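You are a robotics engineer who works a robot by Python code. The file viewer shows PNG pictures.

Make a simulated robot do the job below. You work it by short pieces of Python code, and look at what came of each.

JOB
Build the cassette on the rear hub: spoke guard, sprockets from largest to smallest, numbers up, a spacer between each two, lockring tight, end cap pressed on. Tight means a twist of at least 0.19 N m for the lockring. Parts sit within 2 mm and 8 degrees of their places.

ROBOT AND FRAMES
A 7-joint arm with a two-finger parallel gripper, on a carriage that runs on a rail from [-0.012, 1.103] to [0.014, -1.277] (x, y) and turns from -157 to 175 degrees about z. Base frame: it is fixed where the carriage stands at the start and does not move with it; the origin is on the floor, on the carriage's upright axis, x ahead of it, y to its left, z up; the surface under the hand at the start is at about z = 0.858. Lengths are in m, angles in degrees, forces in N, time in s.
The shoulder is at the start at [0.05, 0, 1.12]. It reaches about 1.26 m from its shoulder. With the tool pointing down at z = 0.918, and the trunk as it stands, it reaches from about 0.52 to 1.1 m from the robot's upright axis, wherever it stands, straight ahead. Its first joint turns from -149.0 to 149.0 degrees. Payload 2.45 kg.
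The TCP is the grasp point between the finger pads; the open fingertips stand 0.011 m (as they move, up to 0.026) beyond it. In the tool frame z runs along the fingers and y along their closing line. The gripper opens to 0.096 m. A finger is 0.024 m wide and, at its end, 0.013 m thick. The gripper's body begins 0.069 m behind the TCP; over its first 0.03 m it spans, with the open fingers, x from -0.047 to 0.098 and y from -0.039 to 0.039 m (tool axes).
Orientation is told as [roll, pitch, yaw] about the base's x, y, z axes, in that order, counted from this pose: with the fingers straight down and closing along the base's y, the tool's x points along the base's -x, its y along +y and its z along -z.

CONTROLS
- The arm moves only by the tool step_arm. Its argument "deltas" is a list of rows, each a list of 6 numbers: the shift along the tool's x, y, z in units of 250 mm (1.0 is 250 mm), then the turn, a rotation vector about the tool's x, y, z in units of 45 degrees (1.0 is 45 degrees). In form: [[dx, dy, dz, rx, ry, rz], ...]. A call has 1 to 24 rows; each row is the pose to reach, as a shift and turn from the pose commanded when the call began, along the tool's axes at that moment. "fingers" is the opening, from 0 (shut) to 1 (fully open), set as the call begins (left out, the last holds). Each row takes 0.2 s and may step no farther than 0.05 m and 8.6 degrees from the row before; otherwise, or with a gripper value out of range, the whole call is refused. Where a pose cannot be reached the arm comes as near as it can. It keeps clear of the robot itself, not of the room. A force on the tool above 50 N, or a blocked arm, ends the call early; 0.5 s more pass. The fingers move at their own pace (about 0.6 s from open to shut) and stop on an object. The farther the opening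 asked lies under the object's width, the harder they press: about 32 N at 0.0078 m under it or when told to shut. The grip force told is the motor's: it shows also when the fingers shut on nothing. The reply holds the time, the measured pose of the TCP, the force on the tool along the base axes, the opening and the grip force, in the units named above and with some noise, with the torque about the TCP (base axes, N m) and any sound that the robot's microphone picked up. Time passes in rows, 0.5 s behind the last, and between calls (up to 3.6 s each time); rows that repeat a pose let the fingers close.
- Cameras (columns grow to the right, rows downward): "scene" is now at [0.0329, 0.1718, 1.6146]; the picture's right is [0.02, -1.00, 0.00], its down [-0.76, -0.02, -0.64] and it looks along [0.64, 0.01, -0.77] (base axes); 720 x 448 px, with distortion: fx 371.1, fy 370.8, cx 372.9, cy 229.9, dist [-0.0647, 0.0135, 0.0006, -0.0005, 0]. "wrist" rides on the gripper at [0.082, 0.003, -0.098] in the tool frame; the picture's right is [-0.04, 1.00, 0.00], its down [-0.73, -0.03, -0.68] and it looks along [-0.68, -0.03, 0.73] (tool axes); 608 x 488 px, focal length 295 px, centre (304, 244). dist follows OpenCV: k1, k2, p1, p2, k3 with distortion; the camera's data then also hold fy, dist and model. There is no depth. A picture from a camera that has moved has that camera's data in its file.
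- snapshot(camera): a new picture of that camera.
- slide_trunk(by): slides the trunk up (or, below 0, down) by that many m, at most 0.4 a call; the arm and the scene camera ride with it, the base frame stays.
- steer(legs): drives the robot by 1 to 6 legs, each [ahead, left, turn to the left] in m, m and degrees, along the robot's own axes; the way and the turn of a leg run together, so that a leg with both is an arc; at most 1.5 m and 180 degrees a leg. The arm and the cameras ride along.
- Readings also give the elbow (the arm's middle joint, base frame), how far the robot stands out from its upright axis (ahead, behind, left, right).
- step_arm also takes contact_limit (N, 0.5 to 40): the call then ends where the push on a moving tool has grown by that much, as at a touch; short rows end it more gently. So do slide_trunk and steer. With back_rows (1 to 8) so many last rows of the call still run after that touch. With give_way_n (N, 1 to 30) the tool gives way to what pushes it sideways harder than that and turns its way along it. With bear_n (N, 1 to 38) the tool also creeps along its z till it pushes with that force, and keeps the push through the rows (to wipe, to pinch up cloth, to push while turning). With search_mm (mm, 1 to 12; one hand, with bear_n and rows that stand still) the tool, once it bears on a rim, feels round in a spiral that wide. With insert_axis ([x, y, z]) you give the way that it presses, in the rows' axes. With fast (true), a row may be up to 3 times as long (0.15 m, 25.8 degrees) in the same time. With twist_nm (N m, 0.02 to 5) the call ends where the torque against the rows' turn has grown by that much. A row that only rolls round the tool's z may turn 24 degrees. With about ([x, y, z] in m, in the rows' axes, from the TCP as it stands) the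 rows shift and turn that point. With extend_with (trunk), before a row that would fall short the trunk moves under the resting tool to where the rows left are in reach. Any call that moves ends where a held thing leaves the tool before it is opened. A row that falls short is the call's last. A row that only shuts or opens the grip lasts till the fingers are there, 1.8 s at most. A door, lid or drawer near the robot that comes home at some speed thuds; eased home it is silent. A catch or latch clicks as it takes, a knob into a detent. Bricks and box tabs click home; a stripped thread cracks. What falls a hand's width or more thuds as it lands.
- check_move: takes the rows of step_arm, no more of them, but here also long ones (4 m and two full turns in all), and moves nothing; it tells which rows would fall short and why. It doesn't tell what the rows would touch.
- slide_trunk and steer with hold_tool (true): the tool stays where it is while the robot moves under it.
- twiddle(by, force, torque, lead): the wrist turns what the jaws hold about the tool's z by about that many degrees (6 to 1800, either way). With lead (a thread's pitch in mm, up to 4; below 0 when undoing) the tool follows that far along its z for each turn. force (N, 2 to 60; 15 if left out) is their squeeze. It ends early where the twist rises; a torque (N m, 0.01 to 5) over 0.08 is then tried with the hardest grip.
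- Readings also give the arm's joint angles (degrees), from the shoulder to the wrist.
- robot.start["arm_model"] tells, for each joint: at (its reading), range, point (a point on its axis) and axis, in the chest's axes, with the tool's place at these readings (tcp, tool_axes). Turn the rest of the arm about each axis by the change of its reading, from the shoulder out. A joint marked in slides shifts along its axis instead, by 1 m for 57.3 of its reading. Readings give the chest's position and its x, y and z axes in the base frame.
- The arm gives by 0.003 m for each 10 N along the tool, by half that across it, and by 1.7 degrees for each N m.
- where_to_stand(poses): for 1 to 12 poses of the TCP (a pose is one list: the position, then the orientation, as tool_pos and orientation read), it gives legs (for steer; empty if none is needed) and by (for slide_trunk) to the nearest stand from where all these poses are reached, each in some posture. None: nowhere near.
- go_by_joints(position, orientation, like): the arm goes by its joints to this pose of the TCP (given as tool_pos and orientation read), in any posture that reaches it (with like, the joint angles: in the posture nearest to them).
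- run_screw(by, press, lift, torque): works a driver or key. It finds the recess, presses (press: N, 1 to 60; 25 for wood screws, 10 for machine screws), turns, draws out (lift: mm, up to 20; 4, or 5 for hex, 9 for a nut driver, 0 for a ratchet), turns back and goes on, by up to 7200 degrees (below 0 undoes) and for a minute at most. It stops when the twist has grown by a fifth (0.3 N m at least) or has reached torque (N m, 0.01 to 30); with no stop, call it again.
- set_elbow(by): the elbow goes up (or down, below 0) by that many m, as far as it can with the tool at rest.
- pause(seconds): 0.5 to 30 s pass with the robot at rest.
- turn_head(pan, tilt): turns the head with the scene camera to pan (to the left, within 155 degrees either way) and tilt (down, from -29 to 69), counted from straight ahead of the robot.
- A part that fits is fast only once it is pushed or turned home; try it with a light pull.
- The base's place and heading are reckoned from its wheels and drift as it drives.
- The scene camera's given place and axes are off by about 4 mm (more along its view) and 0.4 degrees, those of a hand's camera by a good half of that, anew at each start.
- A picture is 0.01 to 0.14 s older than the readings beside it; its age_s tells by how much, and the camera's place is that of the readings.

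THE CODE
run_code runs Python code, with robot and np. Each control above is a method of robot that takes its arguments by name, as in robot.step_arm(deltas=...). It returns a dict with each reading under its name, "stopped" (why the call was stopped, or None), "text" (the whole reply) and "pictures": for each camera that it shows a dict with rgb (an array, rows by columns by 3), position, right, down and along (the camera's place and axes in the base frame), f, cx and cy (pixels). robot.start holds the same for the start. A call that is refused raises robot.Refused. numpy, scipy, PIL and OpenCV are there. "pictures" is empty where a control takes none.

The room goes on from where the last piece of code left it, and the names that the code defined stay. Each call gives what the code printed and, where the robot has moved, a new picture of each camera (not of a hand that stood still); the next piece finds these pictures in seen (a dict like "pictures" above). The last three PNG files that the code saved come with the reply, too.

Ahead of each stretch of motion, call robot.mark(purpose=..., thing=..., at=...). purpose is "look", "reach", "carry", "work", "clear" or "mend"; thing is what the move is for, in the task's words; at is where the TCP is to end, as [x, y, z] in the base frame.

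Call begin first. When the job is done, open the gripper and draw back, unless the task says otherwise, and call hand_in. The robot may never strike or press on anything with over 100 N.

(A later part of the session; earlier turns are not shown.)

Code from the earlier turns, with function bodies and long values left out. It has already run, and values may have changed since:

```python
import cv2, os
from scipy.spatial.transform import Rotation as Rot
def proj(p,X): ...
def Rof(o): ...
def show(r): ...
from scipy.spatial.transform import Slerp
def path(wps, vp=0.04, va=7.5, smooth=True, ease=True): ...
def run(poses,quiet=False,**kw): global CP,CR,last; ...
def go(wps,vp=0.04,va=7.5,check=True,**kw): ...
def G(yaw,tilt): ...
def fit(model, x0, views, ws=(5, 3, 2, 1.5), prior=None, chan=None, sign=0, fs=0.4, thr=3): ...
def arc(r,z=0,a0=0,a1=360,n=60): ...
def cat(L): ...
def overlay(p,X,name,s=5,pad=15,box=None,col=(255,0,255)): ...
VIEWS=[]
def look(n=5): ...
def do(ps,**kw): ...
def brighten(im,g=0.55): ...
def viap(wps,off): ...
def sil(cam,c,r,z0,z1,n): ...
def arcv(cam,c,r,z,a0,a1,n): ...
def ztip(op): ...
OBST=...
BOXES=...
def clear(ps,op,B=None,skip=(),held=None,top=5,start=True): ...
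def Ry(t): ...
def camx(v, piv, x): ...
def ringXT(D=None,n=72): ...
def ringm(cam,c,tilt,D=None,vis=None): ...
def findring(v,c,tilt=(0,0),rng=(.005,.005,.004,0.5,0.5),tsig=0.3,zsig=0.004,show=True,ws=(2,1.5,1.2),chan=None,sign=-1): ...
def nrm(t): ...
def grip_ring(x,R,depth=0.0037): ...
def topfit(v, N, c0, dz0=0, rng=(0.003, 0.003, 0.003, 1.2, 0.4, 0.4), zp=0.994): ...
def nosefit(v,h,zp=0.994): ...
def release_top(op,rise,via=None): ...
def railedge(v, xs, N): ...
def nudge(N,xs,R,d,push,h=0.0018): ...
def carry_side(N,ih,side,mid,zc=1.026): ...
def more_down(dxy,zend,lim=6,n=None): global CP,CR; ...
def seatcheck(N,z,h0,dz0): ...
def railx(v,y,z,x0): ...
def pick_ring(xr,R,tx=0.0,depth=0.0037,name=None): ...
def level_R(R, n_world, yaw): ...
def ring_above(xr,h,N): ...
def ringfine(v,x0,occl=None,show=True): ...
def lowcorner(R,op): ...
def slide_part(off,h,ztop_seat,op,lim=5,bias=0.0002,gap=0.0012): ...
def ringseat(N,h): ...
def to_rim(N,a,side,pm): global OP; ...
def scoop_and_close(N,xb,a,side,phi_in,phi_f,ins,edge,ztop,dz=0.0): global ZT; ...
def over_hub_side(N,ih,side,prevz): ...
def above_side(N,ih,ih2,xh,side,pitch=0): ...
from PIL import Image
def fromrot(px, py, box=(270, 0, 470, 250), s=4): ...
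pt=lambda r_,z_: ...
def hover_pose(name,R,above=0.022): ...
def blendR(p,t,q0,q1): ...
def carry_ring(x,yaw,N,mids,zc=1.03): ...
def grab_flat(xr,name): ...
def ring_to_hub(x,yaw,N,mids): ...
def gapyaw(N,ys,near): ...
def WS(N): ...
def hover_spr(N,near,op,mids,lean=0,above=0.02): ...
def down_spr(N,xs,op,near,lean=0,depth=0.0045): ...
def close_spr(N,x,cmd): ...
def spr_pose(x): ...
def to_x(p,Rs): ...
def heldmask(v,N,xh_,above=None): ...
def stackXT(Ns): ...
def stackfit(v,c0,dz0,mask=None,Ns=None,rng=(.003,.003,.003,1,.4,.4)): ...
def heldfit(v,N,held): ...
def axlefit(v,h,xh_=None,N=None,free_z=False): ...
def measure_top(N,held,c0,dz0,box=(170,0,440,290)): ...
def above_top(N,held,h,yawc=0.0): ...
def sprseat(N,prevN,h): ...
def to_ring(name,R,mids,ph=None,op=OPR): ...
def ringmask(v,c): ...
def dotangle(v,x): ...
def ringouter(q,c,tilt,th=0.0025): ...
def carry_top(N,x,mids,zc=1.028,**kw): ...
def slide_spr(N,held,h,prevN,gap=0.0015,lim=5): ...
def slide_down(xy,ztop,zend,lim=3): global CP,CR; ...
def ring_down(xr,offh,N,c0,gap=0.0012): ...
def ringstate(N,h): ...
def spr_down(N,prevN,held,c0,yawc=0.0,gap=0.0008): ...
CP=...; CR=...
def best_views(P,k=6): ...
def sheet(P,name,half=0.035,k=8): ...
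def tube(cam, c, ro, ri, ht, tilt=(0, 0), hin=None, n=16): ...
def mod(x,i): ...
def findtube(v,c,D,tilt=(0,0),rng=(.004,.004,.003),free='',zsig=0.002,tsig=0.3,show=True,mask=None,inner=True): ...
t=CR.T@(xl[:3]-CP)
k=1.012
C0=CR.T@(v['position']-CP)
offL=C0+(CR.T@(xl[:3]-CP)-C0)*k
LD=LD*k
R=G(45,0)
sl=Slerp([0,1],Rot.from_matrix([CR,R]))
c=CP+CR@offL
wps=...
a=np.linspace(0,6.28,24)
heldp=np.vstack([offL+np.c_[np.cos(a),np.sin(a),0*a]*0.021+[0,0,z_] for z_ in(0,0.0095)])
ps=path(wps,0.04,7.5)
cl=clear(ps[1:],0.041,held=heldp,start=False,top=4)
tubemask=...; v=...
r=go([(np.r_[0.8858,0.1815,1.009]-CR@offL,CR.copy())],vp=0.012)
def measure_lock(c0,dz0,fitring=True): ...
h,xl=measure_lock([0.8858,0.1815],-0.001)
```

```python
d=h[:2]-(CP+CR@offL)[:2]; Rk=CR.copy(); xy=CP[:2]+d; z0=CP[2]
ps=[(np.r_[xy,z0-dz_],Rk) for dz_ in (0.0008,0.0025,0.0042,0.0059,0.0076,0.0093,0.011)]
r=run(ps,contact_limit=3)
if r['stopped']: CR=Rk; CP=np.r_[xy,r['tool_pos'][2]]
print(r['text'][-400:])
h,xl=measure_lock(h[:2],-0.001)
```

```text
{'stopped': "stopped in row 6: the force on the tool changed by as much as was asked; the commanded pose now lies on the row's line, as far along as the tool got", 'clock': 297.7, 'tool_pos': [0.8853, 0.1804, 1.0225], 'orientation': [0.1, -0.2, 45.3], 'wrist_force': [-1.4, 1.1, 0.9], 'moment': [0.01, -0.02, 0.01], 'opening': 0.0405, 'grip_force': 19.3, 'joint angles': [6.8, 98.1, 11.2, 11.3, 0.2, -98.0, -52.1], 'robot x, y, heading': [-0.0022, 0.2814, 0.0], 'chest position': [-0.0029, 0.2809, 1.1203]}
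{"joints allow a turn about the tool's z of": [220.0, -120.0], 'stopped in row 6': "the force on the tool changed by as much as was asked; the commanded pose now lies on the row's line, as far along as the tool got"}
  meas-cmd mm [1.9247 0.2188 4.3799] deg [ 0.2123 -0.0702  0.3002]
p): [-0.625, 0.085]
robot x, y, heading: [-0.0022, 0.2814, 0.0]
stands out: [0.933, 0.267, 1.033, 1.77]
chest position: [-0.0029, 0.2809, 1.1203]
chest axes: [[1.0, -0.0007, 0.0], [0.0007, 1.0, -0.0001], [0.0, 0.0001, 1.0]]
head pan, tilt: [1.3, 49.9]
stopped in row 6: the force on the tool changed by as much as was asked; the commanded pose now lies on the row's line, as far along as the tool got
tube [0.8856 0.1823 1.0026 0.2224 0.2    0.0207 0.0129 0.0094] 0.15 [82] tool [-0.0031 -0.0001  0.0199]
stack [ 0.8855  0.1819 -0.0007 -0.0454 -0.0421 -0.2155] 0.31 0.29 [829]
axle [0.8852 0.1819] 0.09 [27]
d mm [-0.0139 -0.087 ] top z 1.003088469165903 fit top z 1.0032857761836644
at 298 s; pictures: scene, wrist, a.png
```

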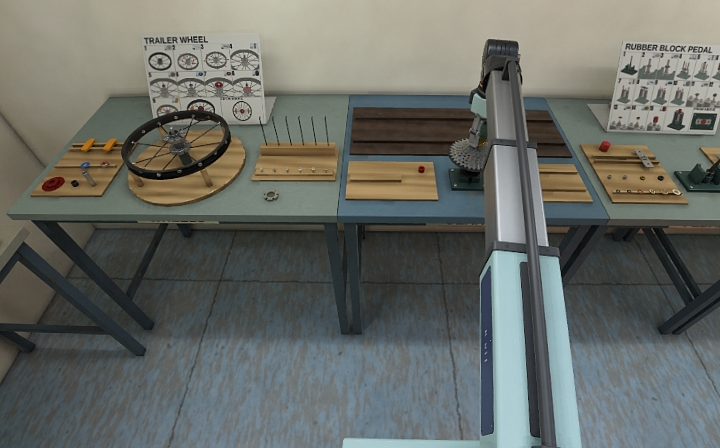

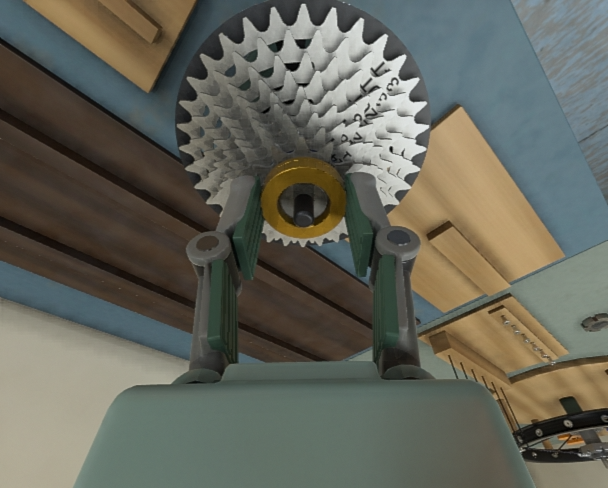

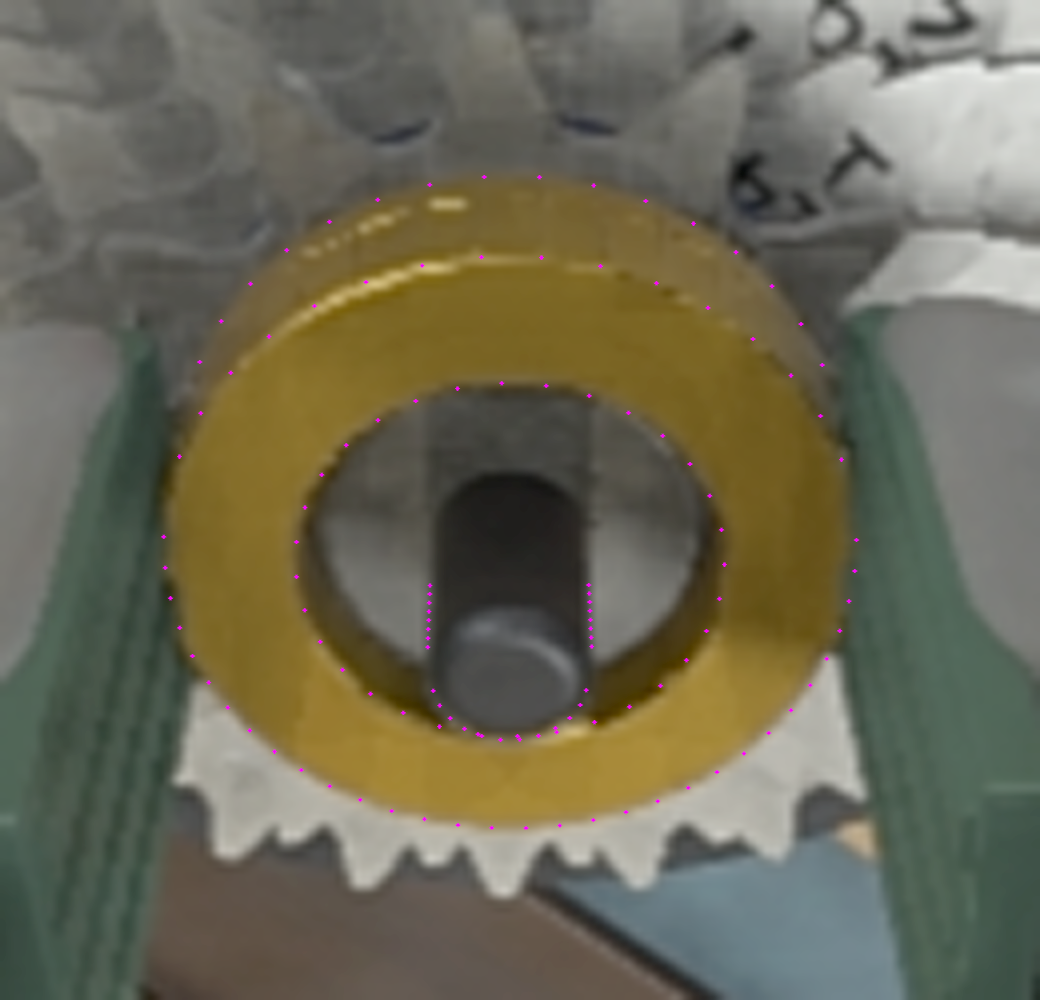

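```python
hubt=CR.T@(np.r_[h[:2],CP[2]]-CP); print('hub in tool',hubt)
E=np.array([-0.0010,-0.0004,0]); ab=hubt-E; ab[2]=0.02; print(ab)
angs=np.r_[8,np.arange(24,201,16),208]
rows=[[0,0,0,0,0,float(a/45)] for a in angs]
print(robot.check_move(deltas=rows)['text'][:200])
robot.mark(purpose='work',thing='lockring',at=list(map(float,CP)))
r=robot.step_arm(deltas=rows,about=list(map(float,ab)),bear_n=4,twist_nm=0.15); last=r
print(r['text'])
```

```text
hub in tool [-0.0026 -0.0002  0.    ]
[-0.0016  0.0002  0.02  ]
every row is in reach
clock: 301.1
tool_pos: [0.8866, 0.1824, 1.0221]
orientation: [0.2, 0.2, -162.8]
wrist_force: [1.1, -2.0, 2.7]
moment: [0.04, 0.01, 0.04]
opening: 0.0405
grip_force: 18.9
joint angles: [6.6, 98.0, 11.3, 11.3, 0.0, -97.7, 156.1]
elbow: [0.7871, 0.1939, 1.2283]
joints allow a turn about the tool's z of: [10.0, -320.0]
trunk travel left (down, up): [-0.625, 0.085]
robot x, y, heading: [-0.0022, 0.2814, 0.0]
stands out: [0.997, 0.267, 1.033, 1.77]
chest position: [-0.003, 0.2808, 1.1203]
chest axes: [[1.0, -0.0007, 0.0001], [0.0007, 1.0, 0.0001], [-0.0001, -0.0001, 1.0]]
head pan, tilt: [1.3, 49.9]
at 301 s; pictures: scene, wrist
```

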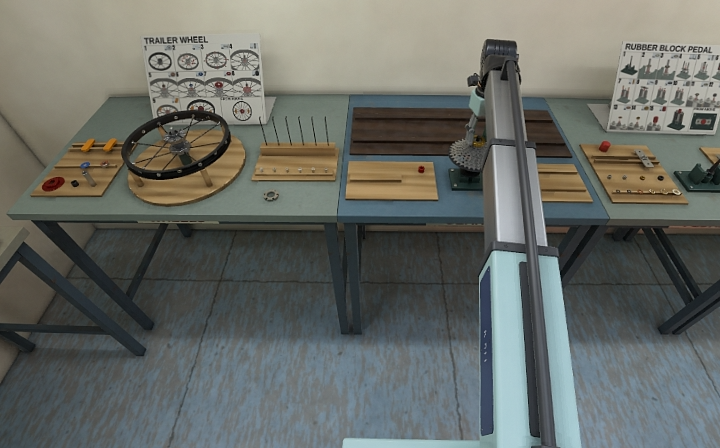

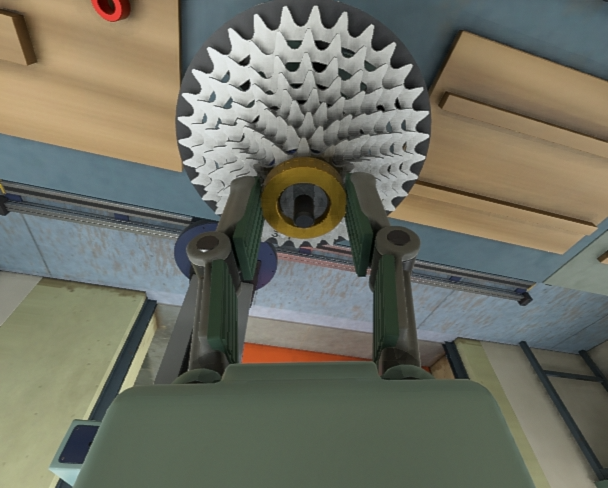

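```python
CP=np.array(last['tool_pos']); CR=Rof(last['orientation'])
print(CP,last['orientation'], last['text'])
import inspect
```

```text
[0.8866 0.1824 1.0221] [0.2, 0.2, -162.8] clock: 301.1
tool_pos: [0.8866, 0.1824, 1.0221]
orientation: [0.2, 0.2, -162.8]
wrist_force: [1.1, -2.0, 2.7]
moment: [0.04, 0.01, 0.04]
opening: 0.0405
grip_force: 18.9
joint angles: [6.6, 98.0, 11.3, 11.3, 0.0, -97.7, 156.1]
elbow: [0.7871, 0.1939, 1.2283]
joints allow a turn about the tool's z of: [10.0, -320.0]
trunk travel left (down, up): [-0.625, 0.085]
robot x, y, heading: [-0.0022, 0.2814, 0.0]
stands out: [0.997, 0.267, 1.033, 1.77]
chest position: [-0.003, 0.2808, 1.1203]
chest axes: [[1.0, -0.0007, 0.0001], [0.0007, 1.0, 0.0001], [-0.0001, -0.0001, 1.0]]
head pan, tilt: [1.3, 49.9]
at 301 s; pictures: none, as the robot has not moved
```

```python
h,xl=measure_lock([0.8855,0.182],-0.001); print(h,xl, CR.T@(np.r_[h[:2],CP[2]-0.02]-CP), CR.T@(xl[:3]-CP))
Image.fromarray(VIEWS[-1]['rgb']).save('b.png')
```

```text
tube [ 0.8838  0.1815  1.0024 -0.0756  0.2918  0.0207  0.0129  0.0094] 0.18 [84] tool [-0.003  -0.      0.0197]
stack [ 0.8842  0.1814 -0.0005 -0.0918  0.2209 -0.0656] 0.36 0.27 [868]
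axle [0.884  0.1816] 0.17 [28]
d mm [ 0.0169 -0.183 ] top z 1.0024453576316732 fit top z 1.0028311040234208
[ 0.8841  0.1815 -0.0005 -0.0918  0.2209 -0.0656] [ 0.8838  0.1815  1.0024 -0.0756  0.2918  0.0207  0.0129  0.0094] [-0.0027  0.0001  0.02  ] [-0.003  -0.      0.0197]
at 301 s; pictures: a.png, b.png
```

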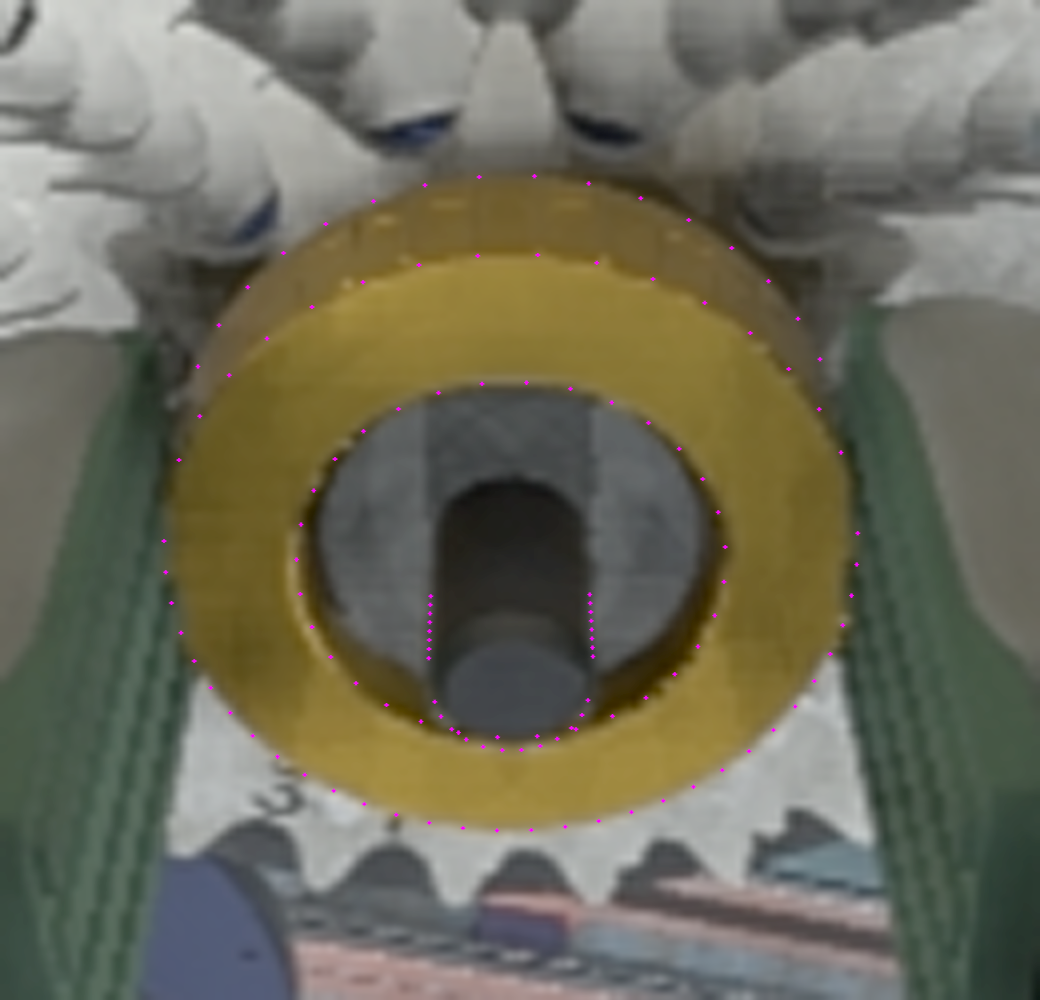

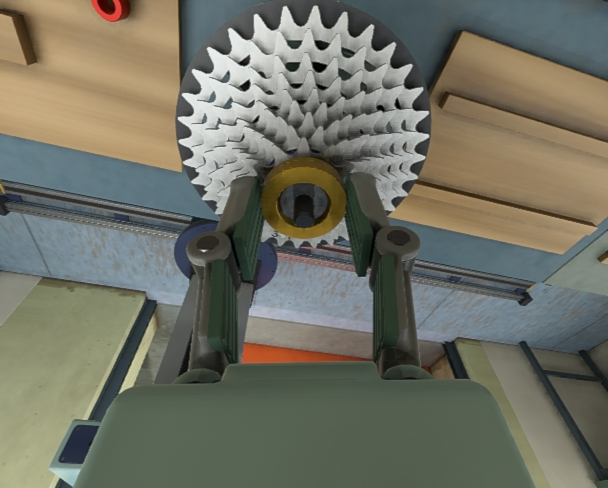

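```python
p=robot.snapshot(camera='scene'); p=p['pictures']['scene'] if 'pictures' in p else p
Image.fromarray(p['rgb']).resize((1440,896),Image.LANCZOS).save('a.png')
print(OBST); print(BOXES)
```

```text
{'guard': (array([0.8865, 0.1824]), 0.075, 0.947, 0.9515), 'hub': (array([0.8865, 0.1824]), 0.017, 0.88, 1.0), 'axle': (array([0.8865, 0.1824]), 0.005, 1.0, 1.015), 'cap': ((0.919, 0.324), 0.01, 0.858, 0.875), 's34': (array([0.8865, 0.1824]), 0.073, 0.954, 0.956), 's30': (array([0.8865, 0.1824]), np.float64(0.06474900368276074), np.float64(0.9581965616417694), np.float64(0.9601965616417694)), 's26': (array([0.8865, 0.1824]), np.float64(0.0566810592970481), np.float64(0.9626531518945859), np.float64(0.9646531518945859)), 's23': (array([0.8865, 0.1824]), np.float64(0.05063403294525984), np.float64(0.9668441149505518), np.float64(0.9688441149505518)), 's20': (array([0.8865, 0.1824]), np.float64(0.044592077956522855), np.float64(0.9709749257726231), np.float64(0.9729749257726231)), 's18': (array([0.8865, 0.1824]), np.float64(0.04056819256796207), np.float64(0.9748147755943846), np.float64(0.9768147755943846)), 's16': (array([0.8865, 0.1824]), np.float64(0.03654902618631713), np.float64(0.9789991691701627), np.float64(0.9809991691701627)), 's14': (array([0.8865, 0.1824]), np.float64(0.03253664096721183), np.float64(0.9837237208973254), np.float64(0.9857237208973254)), 's12': (array([0.8865, 0.1824]), np.float64(0.028534515987742336), np.float64(0.9875327735478848), np.float64(0.9895327735478848))}
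{'nearrail': ((1.058, -0.15, 0.85), (1.08, 0.54, 0.869)), 'farrail': ((1.1988, -0.15, 0.85), (1.2225, 0.54, 0.8698)), 'boards': ((0.79, -0.16, 0.8), (1.282, 0.555, 0.8575)), 'table': ((0.72, -2, 0.8), (1.4, 2, 0.852)), 'railA': ((0.916, -0.165, 0.85), (0.93, 0.072, 0.869)), 'railB': ((0.837, -0.165, 0.85), (0.8488, 0.072, 0.868))}
at 301 s; pictures: a.png
```

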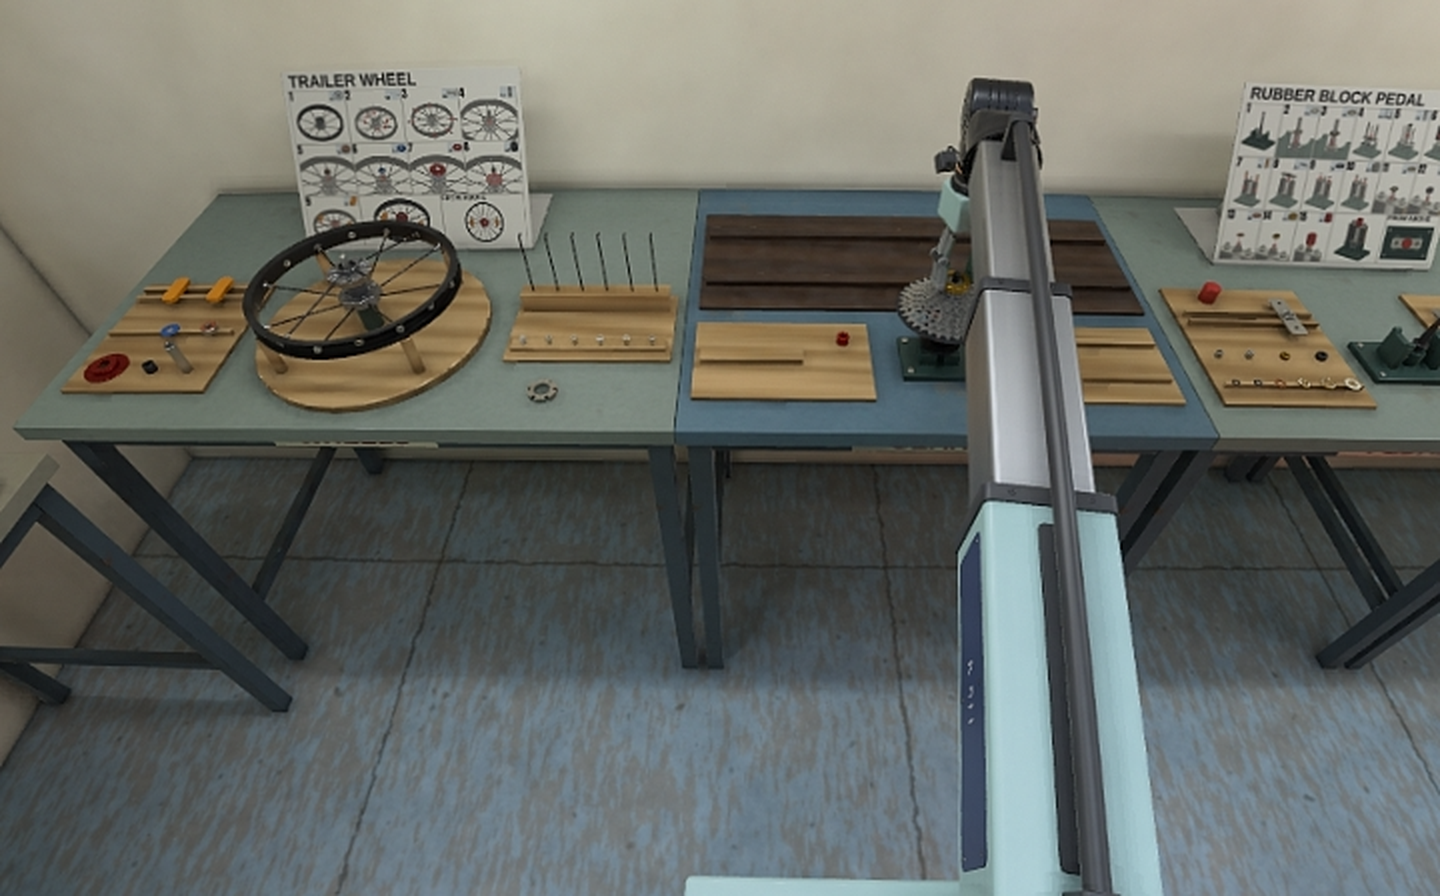

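```python
AB=[-0.0016,0.0002,0.02]
def roll(deg,first_still=1,step=24,**kw):
    global CP,CR,last
    n=int(np.ceil(abs(deg)/step)); a=np.linspace(0,deg,n+1)[1:]
    rows=[[0.]*6]*first_still+[[0,0,0,0,0,float(x/45)] for x in a]
    r=robot.step_arm(deltas=rows,about=AB,**kw); last=r
    CP=np.array(r['tool_pos']); CR=Rof(r['orientation']); show(r); return r
robot.mark(purpose='work',thing='lockring',at=[0.886,0.182,1.022])
r=roll(-310,fingers=0.052/0.096)
v=look(); h=stackfit(v,[0.8845,0.1815],-0.0005,tubemask(v,np.r_[0.8845,0.1815,1.002],LD))
xl=findtube(v,np.r_[h[:2],1.0024+h[2]],LD,rng=None,zsig=0.002,tsig=3,inner=False)
print('hub in tool',CR.T@(np.r_[h[:2],xl[2]]-CP),'ring top',xl[2]-h[2])
Image.fromarray(brighten(overlay(v,v['_tube'],None,8,box=(240,135,370,260)),0.7)).save('a.png')
```

```text
{'stopped': None, 'clock': 304.8, 'tool_pos': [0.8871, 0.1815, 1.0202], 'orientation': [-0.1, 0.2, 147.0], 'wrist_force': [0.5, -0.1, 0.2], 'moment': [-0.01, 0.03, 0.02], 'opening': 0.0517, 'grip_force': 0.1, 'joint angles': [6.7, 97.9, 11.3, 11.3, 0.0, -97.8, -153.8], 'robot x, y, heading': [-0.0022, 0.2814, 0.0], 'chest position': [-0.0029, 0.2808, 1.1203]}
{"joints allow a turn about the tool's z of": [320.0, -10.0]}
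stack [ 0.8855  0.182  -0.001   0.0165  0.0467  0.3564] 0.32 0.29 [846]
tube [ 0.8861  0.1816  1.0038  0.247  -0.2967  0.0203  0.0129  0.0094] 0.16 [96] tool [-0.0009  0.0005  0.0164]
hub in tool [-0.0017  0.0005  0.0164] ring top 1.004778457047344
at 305 s; pictures: scene, wrist, a.png
```

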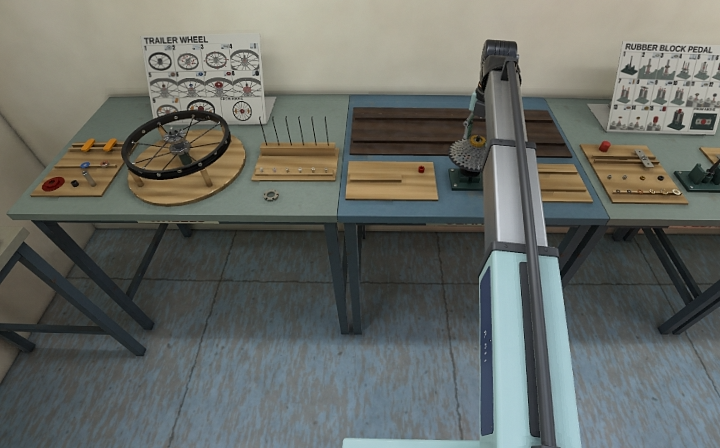

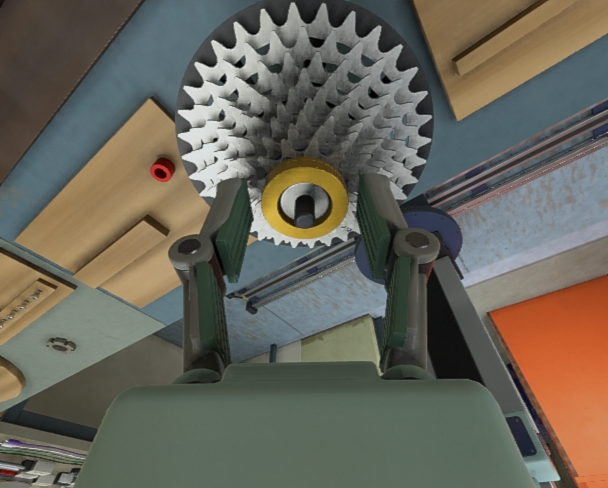

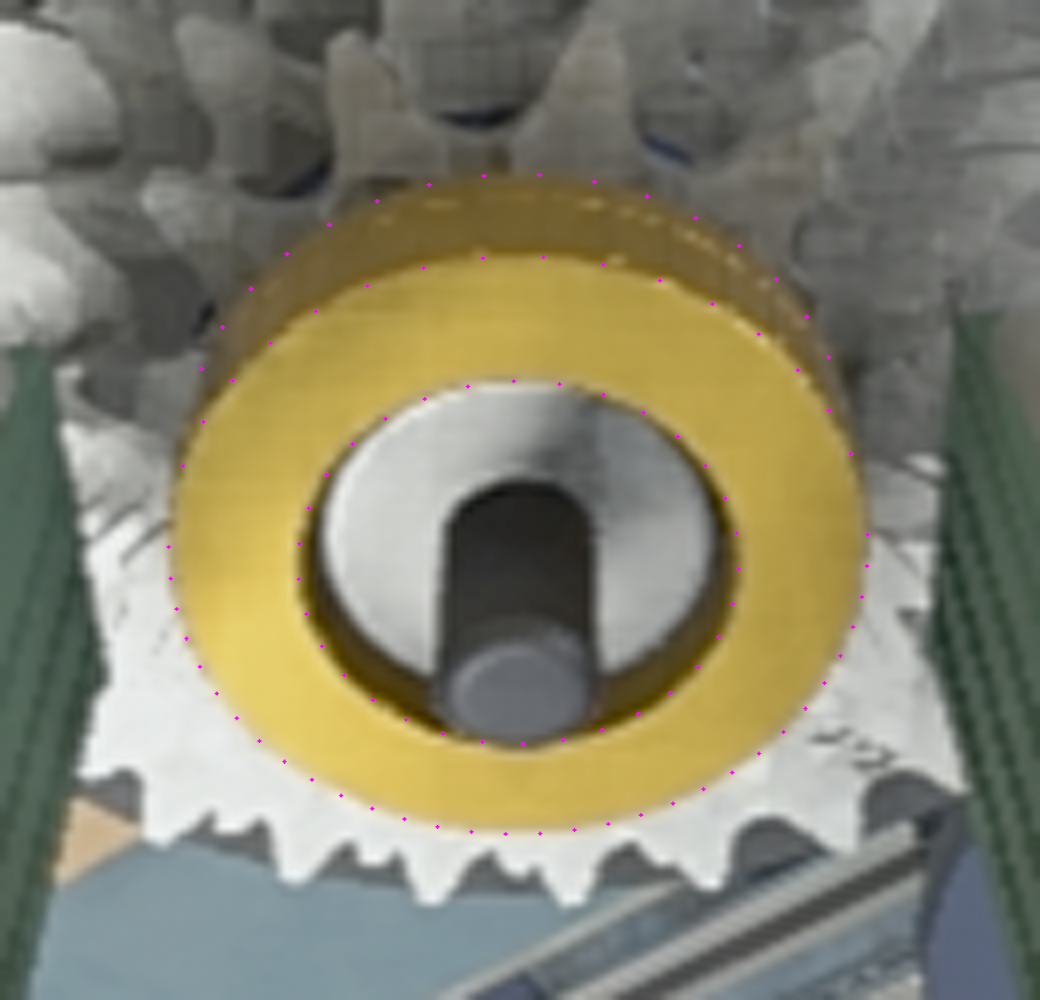

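```python
AB=[-0.0010,0.0005,0.02]
robot.mark(purpose='work',thing='lockring',at=[0.886,0.182,1.020])
r=roll(312,fingers=0.036/0.096,bear_n=3,twist_nm=0.12)
print(r['text'])
def lockmeas(c0=[0.8845,0.1815]):
    v=look(); h=stackfit(v,c0,-0.0005,tubemask(v,np.r_[c0,1.001],LD))
    xl=findtube(v,np.r_[h[:2],1.002+h[2]],LD,rng=None,zsig=0.002,tsig=3,inner=False,free=())
    print('hub in tool',CR.T@(np.r_[h[:2],xl[2]]-CP),'ring top',xl[2]-h[2])
    Image.fromarray(brighten(overlay(v,v['_tube'],None,8,box=(240,135,370,260)),0.7)).save('a.png'); return h,xl
```

```text
{'stopped': None, 'clock': 310.1, 'tool_pos': [0.8874, 0.1823, 1.0203], 'orientation': [0.1, 0.1, -165.2], 'wrist_force': [1.0, -0.2, 1.8], 'moment': [-0.03, -0.01, 0.05], 'opening': 0.0414, 'grip_force': 19.1, 'joint angles': [6.7, 97.9, 11.3, 11.3, 0.0, -97.7, 158.4], 'robot x, y, heading': [-0.0022, 0.2814, 0.0], 'chest position': [-0.003, 0.2808, 1.1203]}
{"joints allow a turn about the tool's z of": [10.0, -330.0]}
clock: 310.1
tool_pos: [0.8874, 0.1823, 1.0203]
orientation: [0.1, 0.1, -165.2]
wrist_force: [1.0, -0.2, 1.8]
moment: [-0.03, -0.01, 0.05]
opening: 0.0414
grip_force: 19.1
joint angles: [6.7, 97.9, 11.3, 11.3, 0.0, -97.7, 158.4]
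elbow: [0.788, 0.1934, 1.2227]
joints allow a turn about the tool's z of: [10.0, -330.0]
trunk travel left (down, up): [-0.625, 0.085]
robot x, y, heading: [-0.0022, 0.2814, 0.0]
stands out: [0.997, 0.267, 1.033, 1.77]
chest position: [-0.003, 0.2808, 1.1203]
chest axes: [[1.0, -0.0007, 0.0001], [0.0007, 1.0, 0.0], [-0.0001, 0.0, 1.0]]
head pan, tilt: [1.3, 49.9]
at 310 s; pictures: scene, wrist
```

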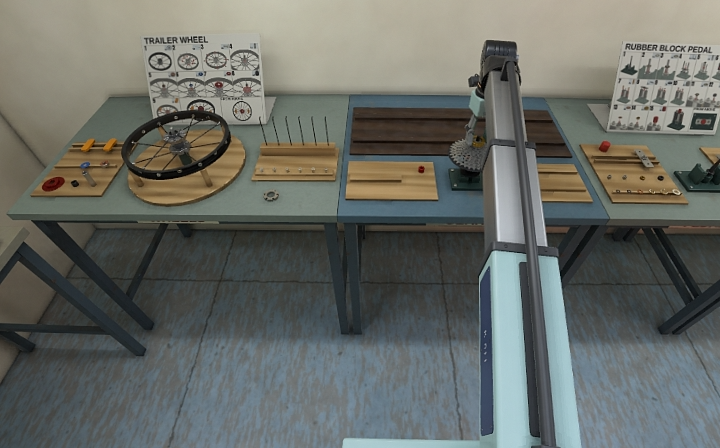

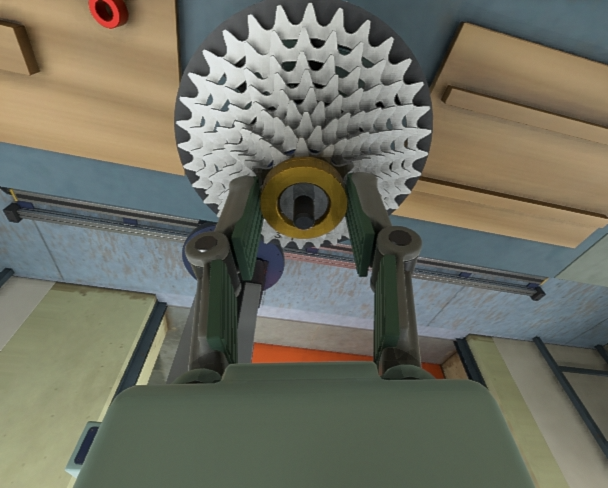

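```python
h,xl=lockmeas()
```

```text
stack [ 0.8856  0.1816 -0.0005 -0.0944  0.1951 -0.4647] 0.36 0.27 [883]
tube [ 0.8851  0.1817  1.0014 -0.0839  0.0138  0.0207  0.013   0.0094] 0.13 [83] tool [-0.0024 -0.0001  0.0189]
hub in tool [-0.002   0.0002  0.0189] ring top 1.0019076979607087
at 310 s; pictures: a.png
```

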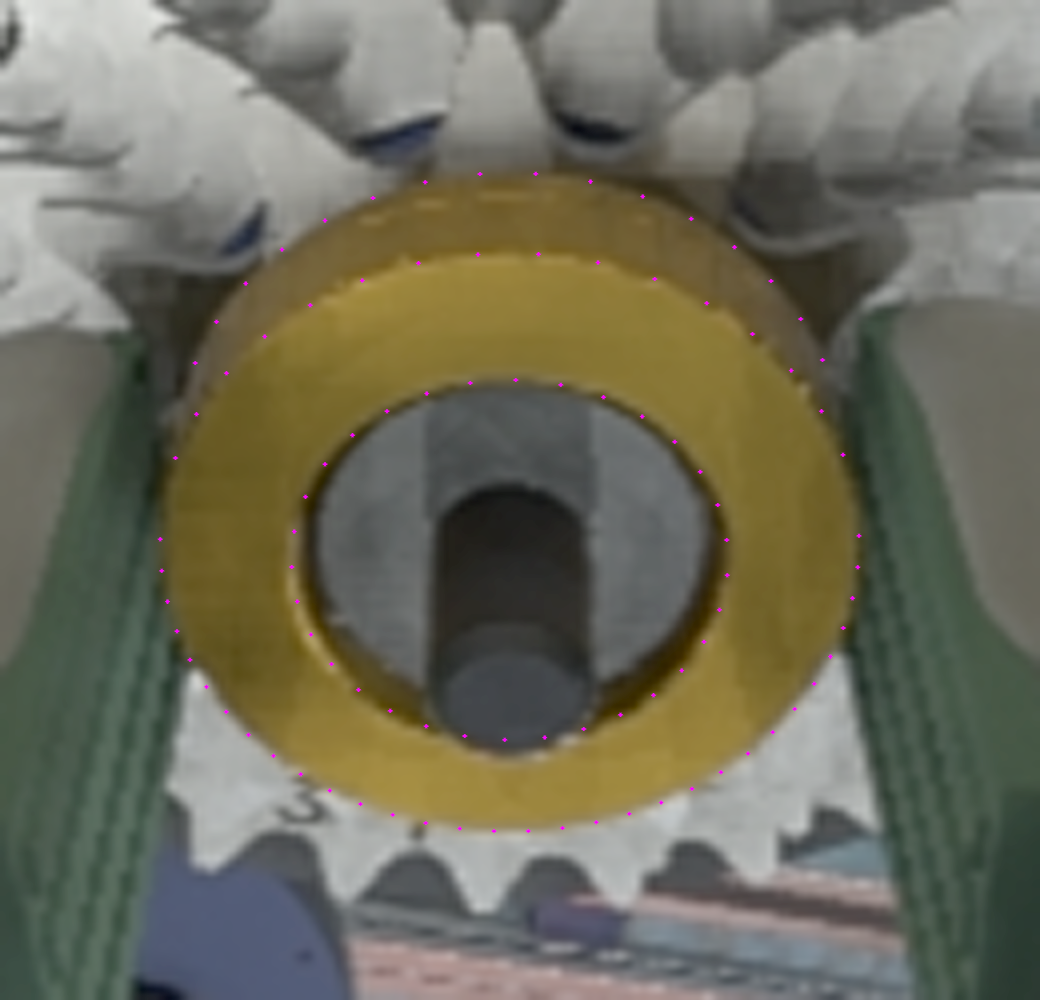

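```python
AB=[-0.0011,0.0004,0.02]
robot.mark(purpose='work',thing='lockring',at=[0.887,0.182,1.019])
for k in range(2):
    r=roll(-312,fingers=0.051/0.096)
    if r['stopped']: break
    r=roll(312,fingers=0.036/0.096,bear_n=3,twist_nm=0.12)
    h,xl=lockmeas()
    if r['stopped']: print(r['text']); break
```

```text
{'stopped': None, 'clock': 313.9, 'tool_pos': [0.8854, 0.1819, 1.0186], 'orientation': [0.0, -0.1, 147.1], 'wrist_force': [0.5, 0.0, 0.0], 'moment': [0.03, 0.04, 0.01], 'opening': 0.0509, 'grip_force': 0.1, 'joint angles': [6.7, 97.8, 11.3, 11.3, 0.0, -97.7, -153.9], 'robot x, y, heading': [-0.0022, 0.2814, 0.0], 'chest position': [-0.0029, 0.2809, 1.1203]}
{"joints allow a turn about the tool's z of": [320.0, -10.0]}
{'stopped': None, 'clock': 319.2, 'tool_pos': [0.8852, 0.1822, 1.0185], 'orientation': [0.1, 0.1, -165.2], 'wrist_force': [1.0, -0.5, 4.7], 'moment': [0.04, -0.05, 0.03], 'opening': 0.0413, 'grip_force': 16.2, 'joint angles': [6.6, 97.7, 11.2, 11.2, -0.1, -97.5, 158.4], 'robot x, y, heading': [-0.0022, 0.2813, 0.0], 'chest position': [-0.0031, 0.2809, 1.1203]}
{"joints allow a turn about the tool's z of": [10.0, -330.0]}
stack [ 0.8839  0.1817 -0.0003 -0.0127  0.3042 -0.4005] 0.37 0.28 [880]
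tube [ 0.8835  0.1818  1.0008 -0.0181  0.137   0.0207  0.013   0.0094] 0.17 [82] tool [-0.0018 -0.      0.0177]
hub in tool [-0.0014  0.0001  0.0177] ring top 1.001114428156848
{'stopped': None, 'clock': 323.3, 'tool_pos': [0.8864, 0.1824, 1.0157], 'orientation': [-0.1, -0.2, 146.9], 'wrist_force': [0.1, 0.0, 0.5], 'moment': [-0.02, 0.01, -0.01], 'opening': 0.0511, 'grip_force': 0.0, 'joint angles': [6.7, 97.6, 11.3, 11.3, 0.1, -97.6, -153.8], 'robot x, y, heading': [-0.0022, 0.2814, 0.0], 'chest position': [-0.0028, 0.2809, 1.1203]}
{"joints allow a turn about the tool's z of": [320.0, -10.0]}
{'stopped': 'stopped in row 13: the torque grew by the amount asked; the commanded pose is now the measured one', 'clock': 328.0, 'tool_pos': [0.8867, 0.183, 1.0157], 'orientation': [0.3, 0.0, -92.9], 'wrist_force': [0.4, -0.3, 1.4], 'moment': [0.05, -0.06, -0.24], 'opening': 0.0406, 'grip_force': 16.7, 'joint angles': [6.6, 97.6, 11.2, 11.2, 0.1, -97.3, 86.4], 'robot x, y, heading': [-0.0022, 0.2813, -0.1], 'chest position': [-0.0028, 0.2807, 1.1203]}
{"joints allow a turn about the tool's z of": [80.0, -250.0], 'stopped in row 13': 'the torque grew by the amount asked; the commanded pose is now the measured one'}
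stack [ 0.8827  0.1824  0.0007 -0.9054  1.9817 -0.8304] 0.07 0.81 [392]
tube [0.8846 0.1882 1.0122 3.139  7.8212 0.0207 0.0129 0.0094] 0.4 [58] tool [ 0.0051 -0.0024  0.0035]
hub in tool [-0.0008 -0.004   0.0035] ring top 1.011462166945591
clock: 328.0
tool_pos: [0.8867, 0.183, 1.0157]
orientation: [0.3, 0.0, -92.9]
wrist_force: [0.4, -0.3, 1.4]
moment: [0.05, -0.06, -0.24]
opening: 0.0406
grip_force: 16.7
joint angles: [6.6, 97.6, 11.2, 11.2, 0.1, -97.3, 86.4]
elbow: [0.787, 0.196, 1.2207]
joints allow a turn about the tool's z of: [80.0, -250.0]
trunk travel left (down, up): [-0.625, 0.085]
robot x, y, heading: [-0.0022, 0.2813, -0.1]
stands out: [0.93, 0.267, 1.033, 1.77]
chest position: [-0.0028, 0.2807, 1.1203]
chest axes: [[1.0, -0.001, 0.0], [0.001, 1.0, 0.0001], [0.0, -0.0001, 1.0]]
head pan, tilt: [1.3, 49.9]
stopped in row 13: the torque grew by the amount asked; the commanded pose is now the measured one
at 328 s; pictures: scene, wrist, a.png
```

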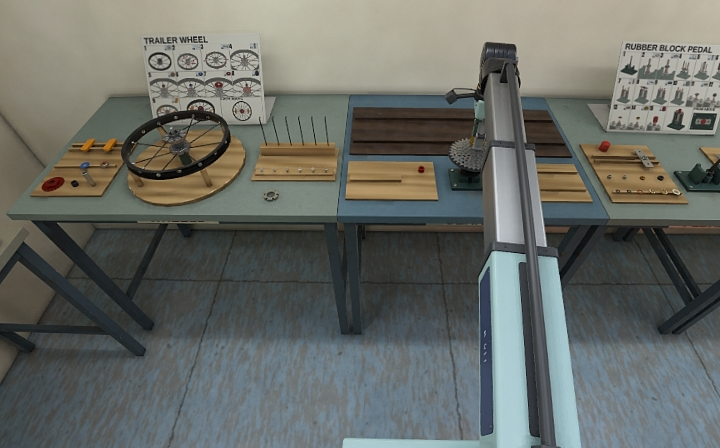

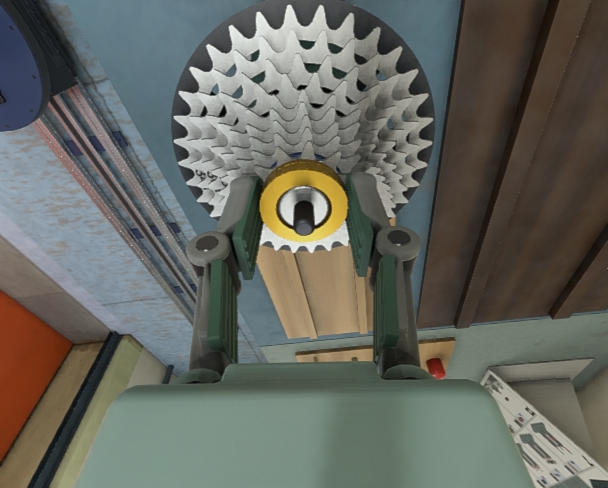

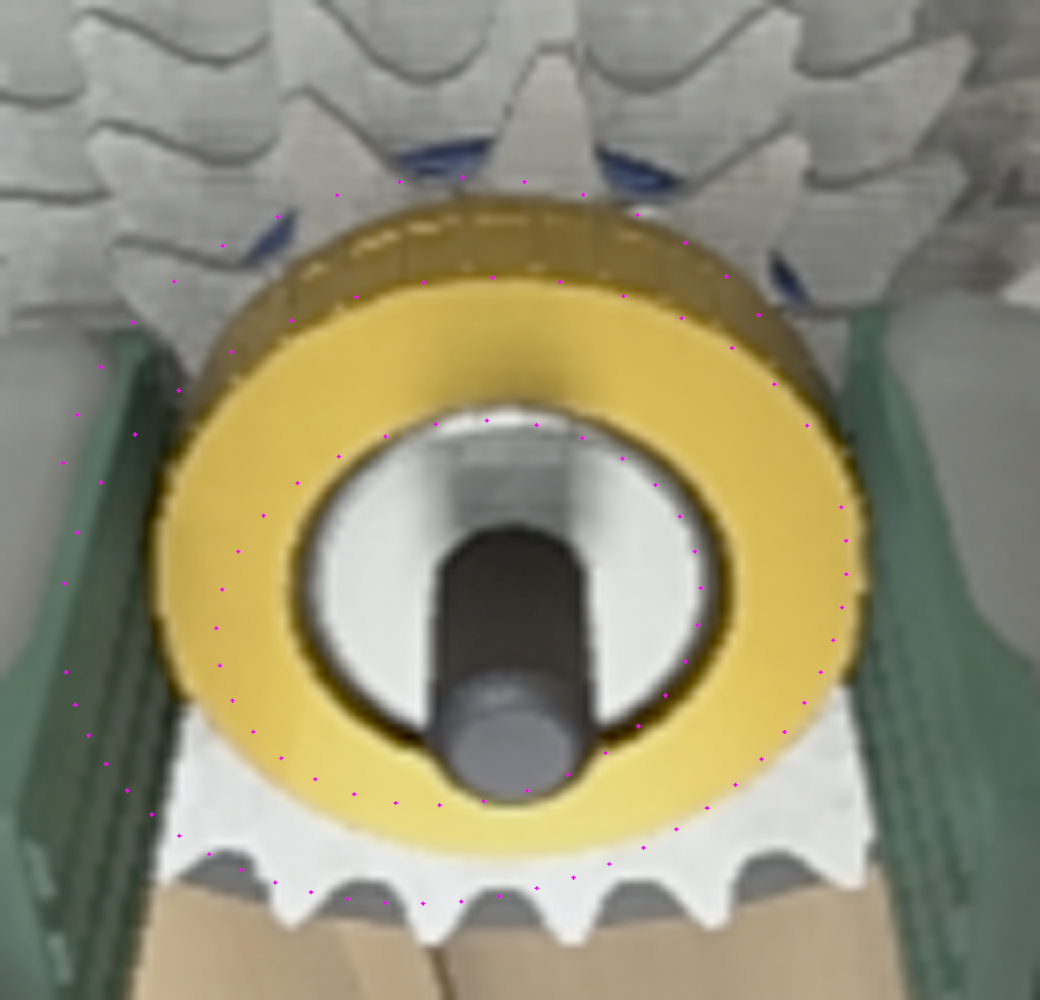

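```python
v=VIEWS[-1]
for c0 in ([0.8867,0.1815],[0.8855,0.1805]):
    h=stackfit(v,c0,-0.0005,tubemask(v,np.r_[c0,1.000],LD))
xl=findtube(v,np.r_[h[:2],1.000+h[2]],LD,rng=(0.002,0.002,0.001),zsig=0.002,tsig=3,inner=False)
print('hub in tool',CR.T@(np.r_[h[:2],xl[2]]-CP),'ring top',xl[2]-h[2],'ztip',ztip(0.0406))
Image.fromarray(brighten(overlay(v,v['_tube'],None,8,box=(240,135,370,260)),1.0)).save('a.png')
r=robot.pause(seconds=0.5); print(r['text'])
```

```text
stack [ 0.8859  0.1801 -0.0018 -2.1654  1.8321  2.0775] 0.07 0.61 [469]
stack [ 0.886   0.1798 -0.0025 -0.6212  1.9731  2.1592] 0.07 0.57 [481]
tube [ 0.8867  0.1809  1.      0.6313 -0.112   0.0207  0.0131  0.0094] 0.1 [77] tool [-0.0021  0.      0.0157]
hub in tool [-0.0033 -0.0007  0.0157] ring top 1.0025225209334434 ztip 0.0249664939548052
clock: 328.5
tool_pos: [0.8867, 0.183, 1.0157]
orientation: [0.3, 0.0, -91.4]
wrist_force: [0.5, -2.6, -0.4]
mean force: [0.51, -1.52, 0.17]
moment: [-0.03, -0.1, -0.24]
opening: 0.0406
grip_force: 15.9
joint angles: [6.6, 97.6, 11.2, 11.2, 0.0, -97.3, 84.7]
elbow: [0.787, 0.196, 1.2207]
trunk travel left (down, up): [-0.625, 0.085]
robot x, y, heading: [-0.0022, 0.2813, 0.0]
stands out: [0.929, 0.267, 1.033, 1.77]
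chest position: [-0.0029, 0.2807, 1.1203]
chest axes: [[1.0, -0.0008, 0.0], [0.0008, 1.0, 0.0002], [0.0, -0.0002, 1.0]]
head pan, tilt: [1.3, 49.9]
at 328 s; pictures: scene, wrist, a.png
```

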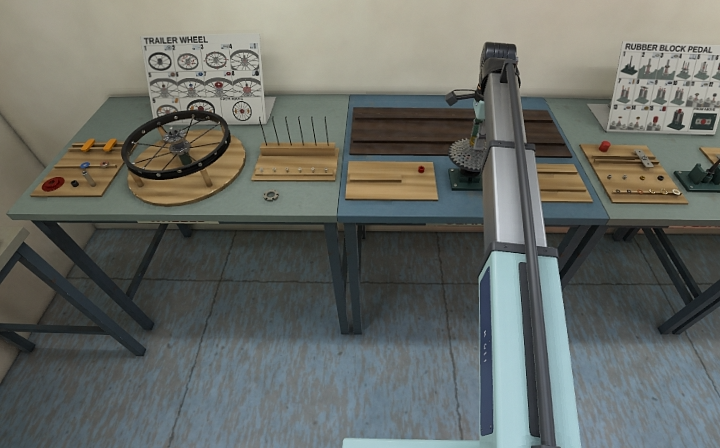

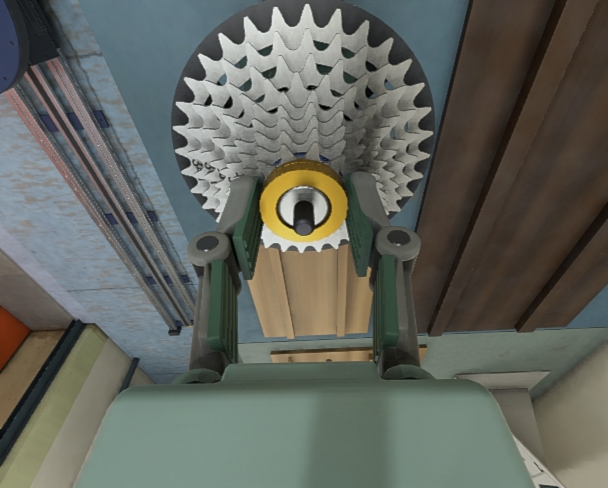

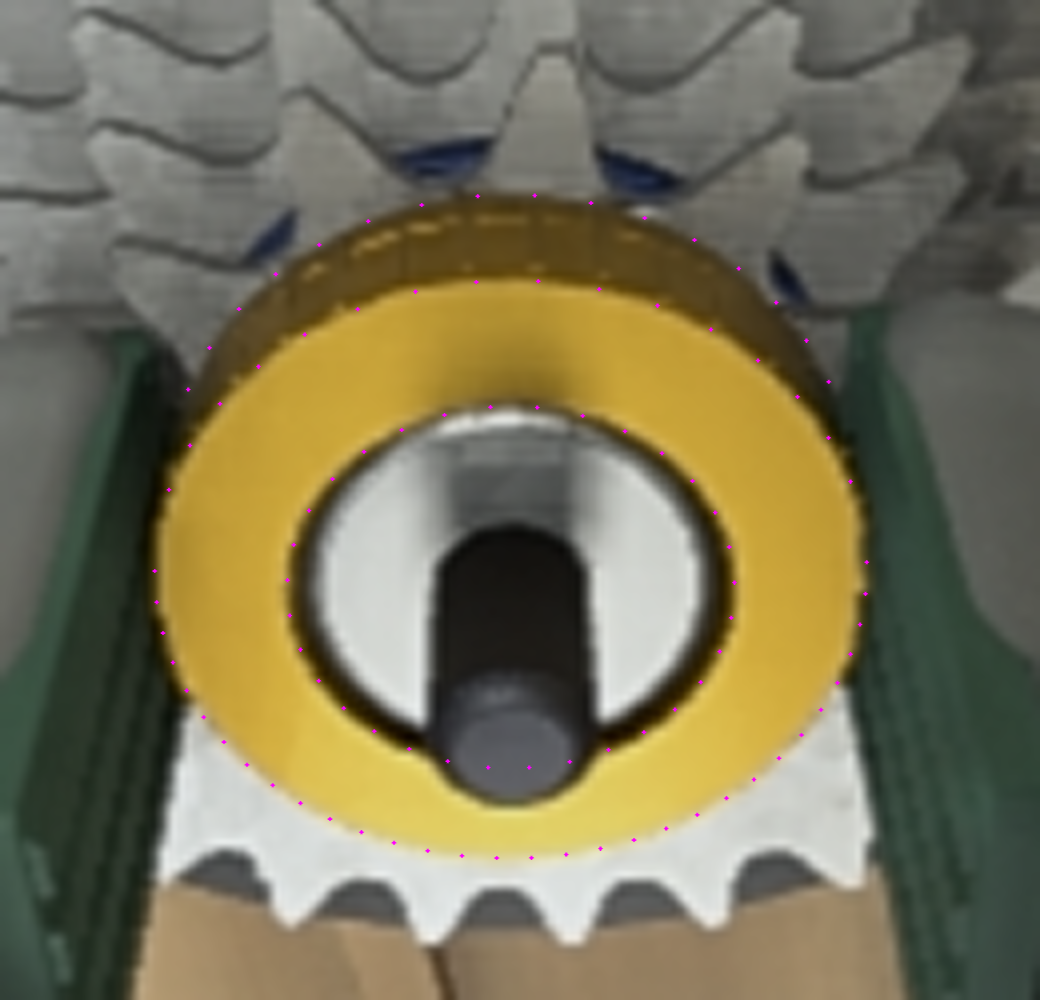

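```python
last=r; CP=np.array(r['tool_pos']); CR=Rof(r['orientation'])
h,xl=lockmeas([0.8867,0.181])
robot.mark(purpose='work',thing='lockring',at=[0.8867,0.183,1.0157])
rows=[[0,0,0,0,0,float(a/45)] for a in np.arange(1,17)*0.5]
r=robot.step_arm(deltas=rows,about=AB,fingers=0.033/0.096,twist_nm=0.42); last=r
CP=np.array(r['tool_pos']); CR=Rof(r['orientation']); print(r['text'])
```

```text
stack [ 0.8869  0.1809 -0.0008 -0.1857 -0.013   0.0185] 0.34 0.27 [858]
tube [ 0.8867  0.181   1.0002  0.6301 -0.0254  0.0207  0.0131  0.0094] 0.11 [78] tool [-0.002  -0.      0.0155]
hub in tool [-0.0021  0.0002  0.0155] ring top 1.0009434439430895
clock: 332.8
tool_pos: [0.8867, 0.1831, 1.0157]
orientation: [0.5, -0.1, -98.7]
wrist_force: [-0.1, -2.1, 0.7]
moment: [0.01, -0.09, 0.33]
opening: 0.0406
grip_force: 25.4
joint angles: [6.6, 97.6, 11.2, 11.2, -0.1, -97.1, 92.1]
elbow: [0.7864, 0.1975, 1.2175]
joints allow a turn about the tool's z of: [80.0, -260.0]
trunk travel left (down, up): [-0.625, 0.085]
robot x, y, heading: [-0.0022, 0.2813, 0.0]
stands out: [0.93, 0.267, 1.033, 1.77]
chest position: [-0.0029, 0.2806, 1.1203]
chest axes: [[1.0, -0.0008, 0.0], [0.0008, 1.0, 0.0002], [0.0, -0.0002, 1.0]]
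head pan, tilt: [1.3, 49.9]
at 333 s; pictures: scene, wrist, a.png
```

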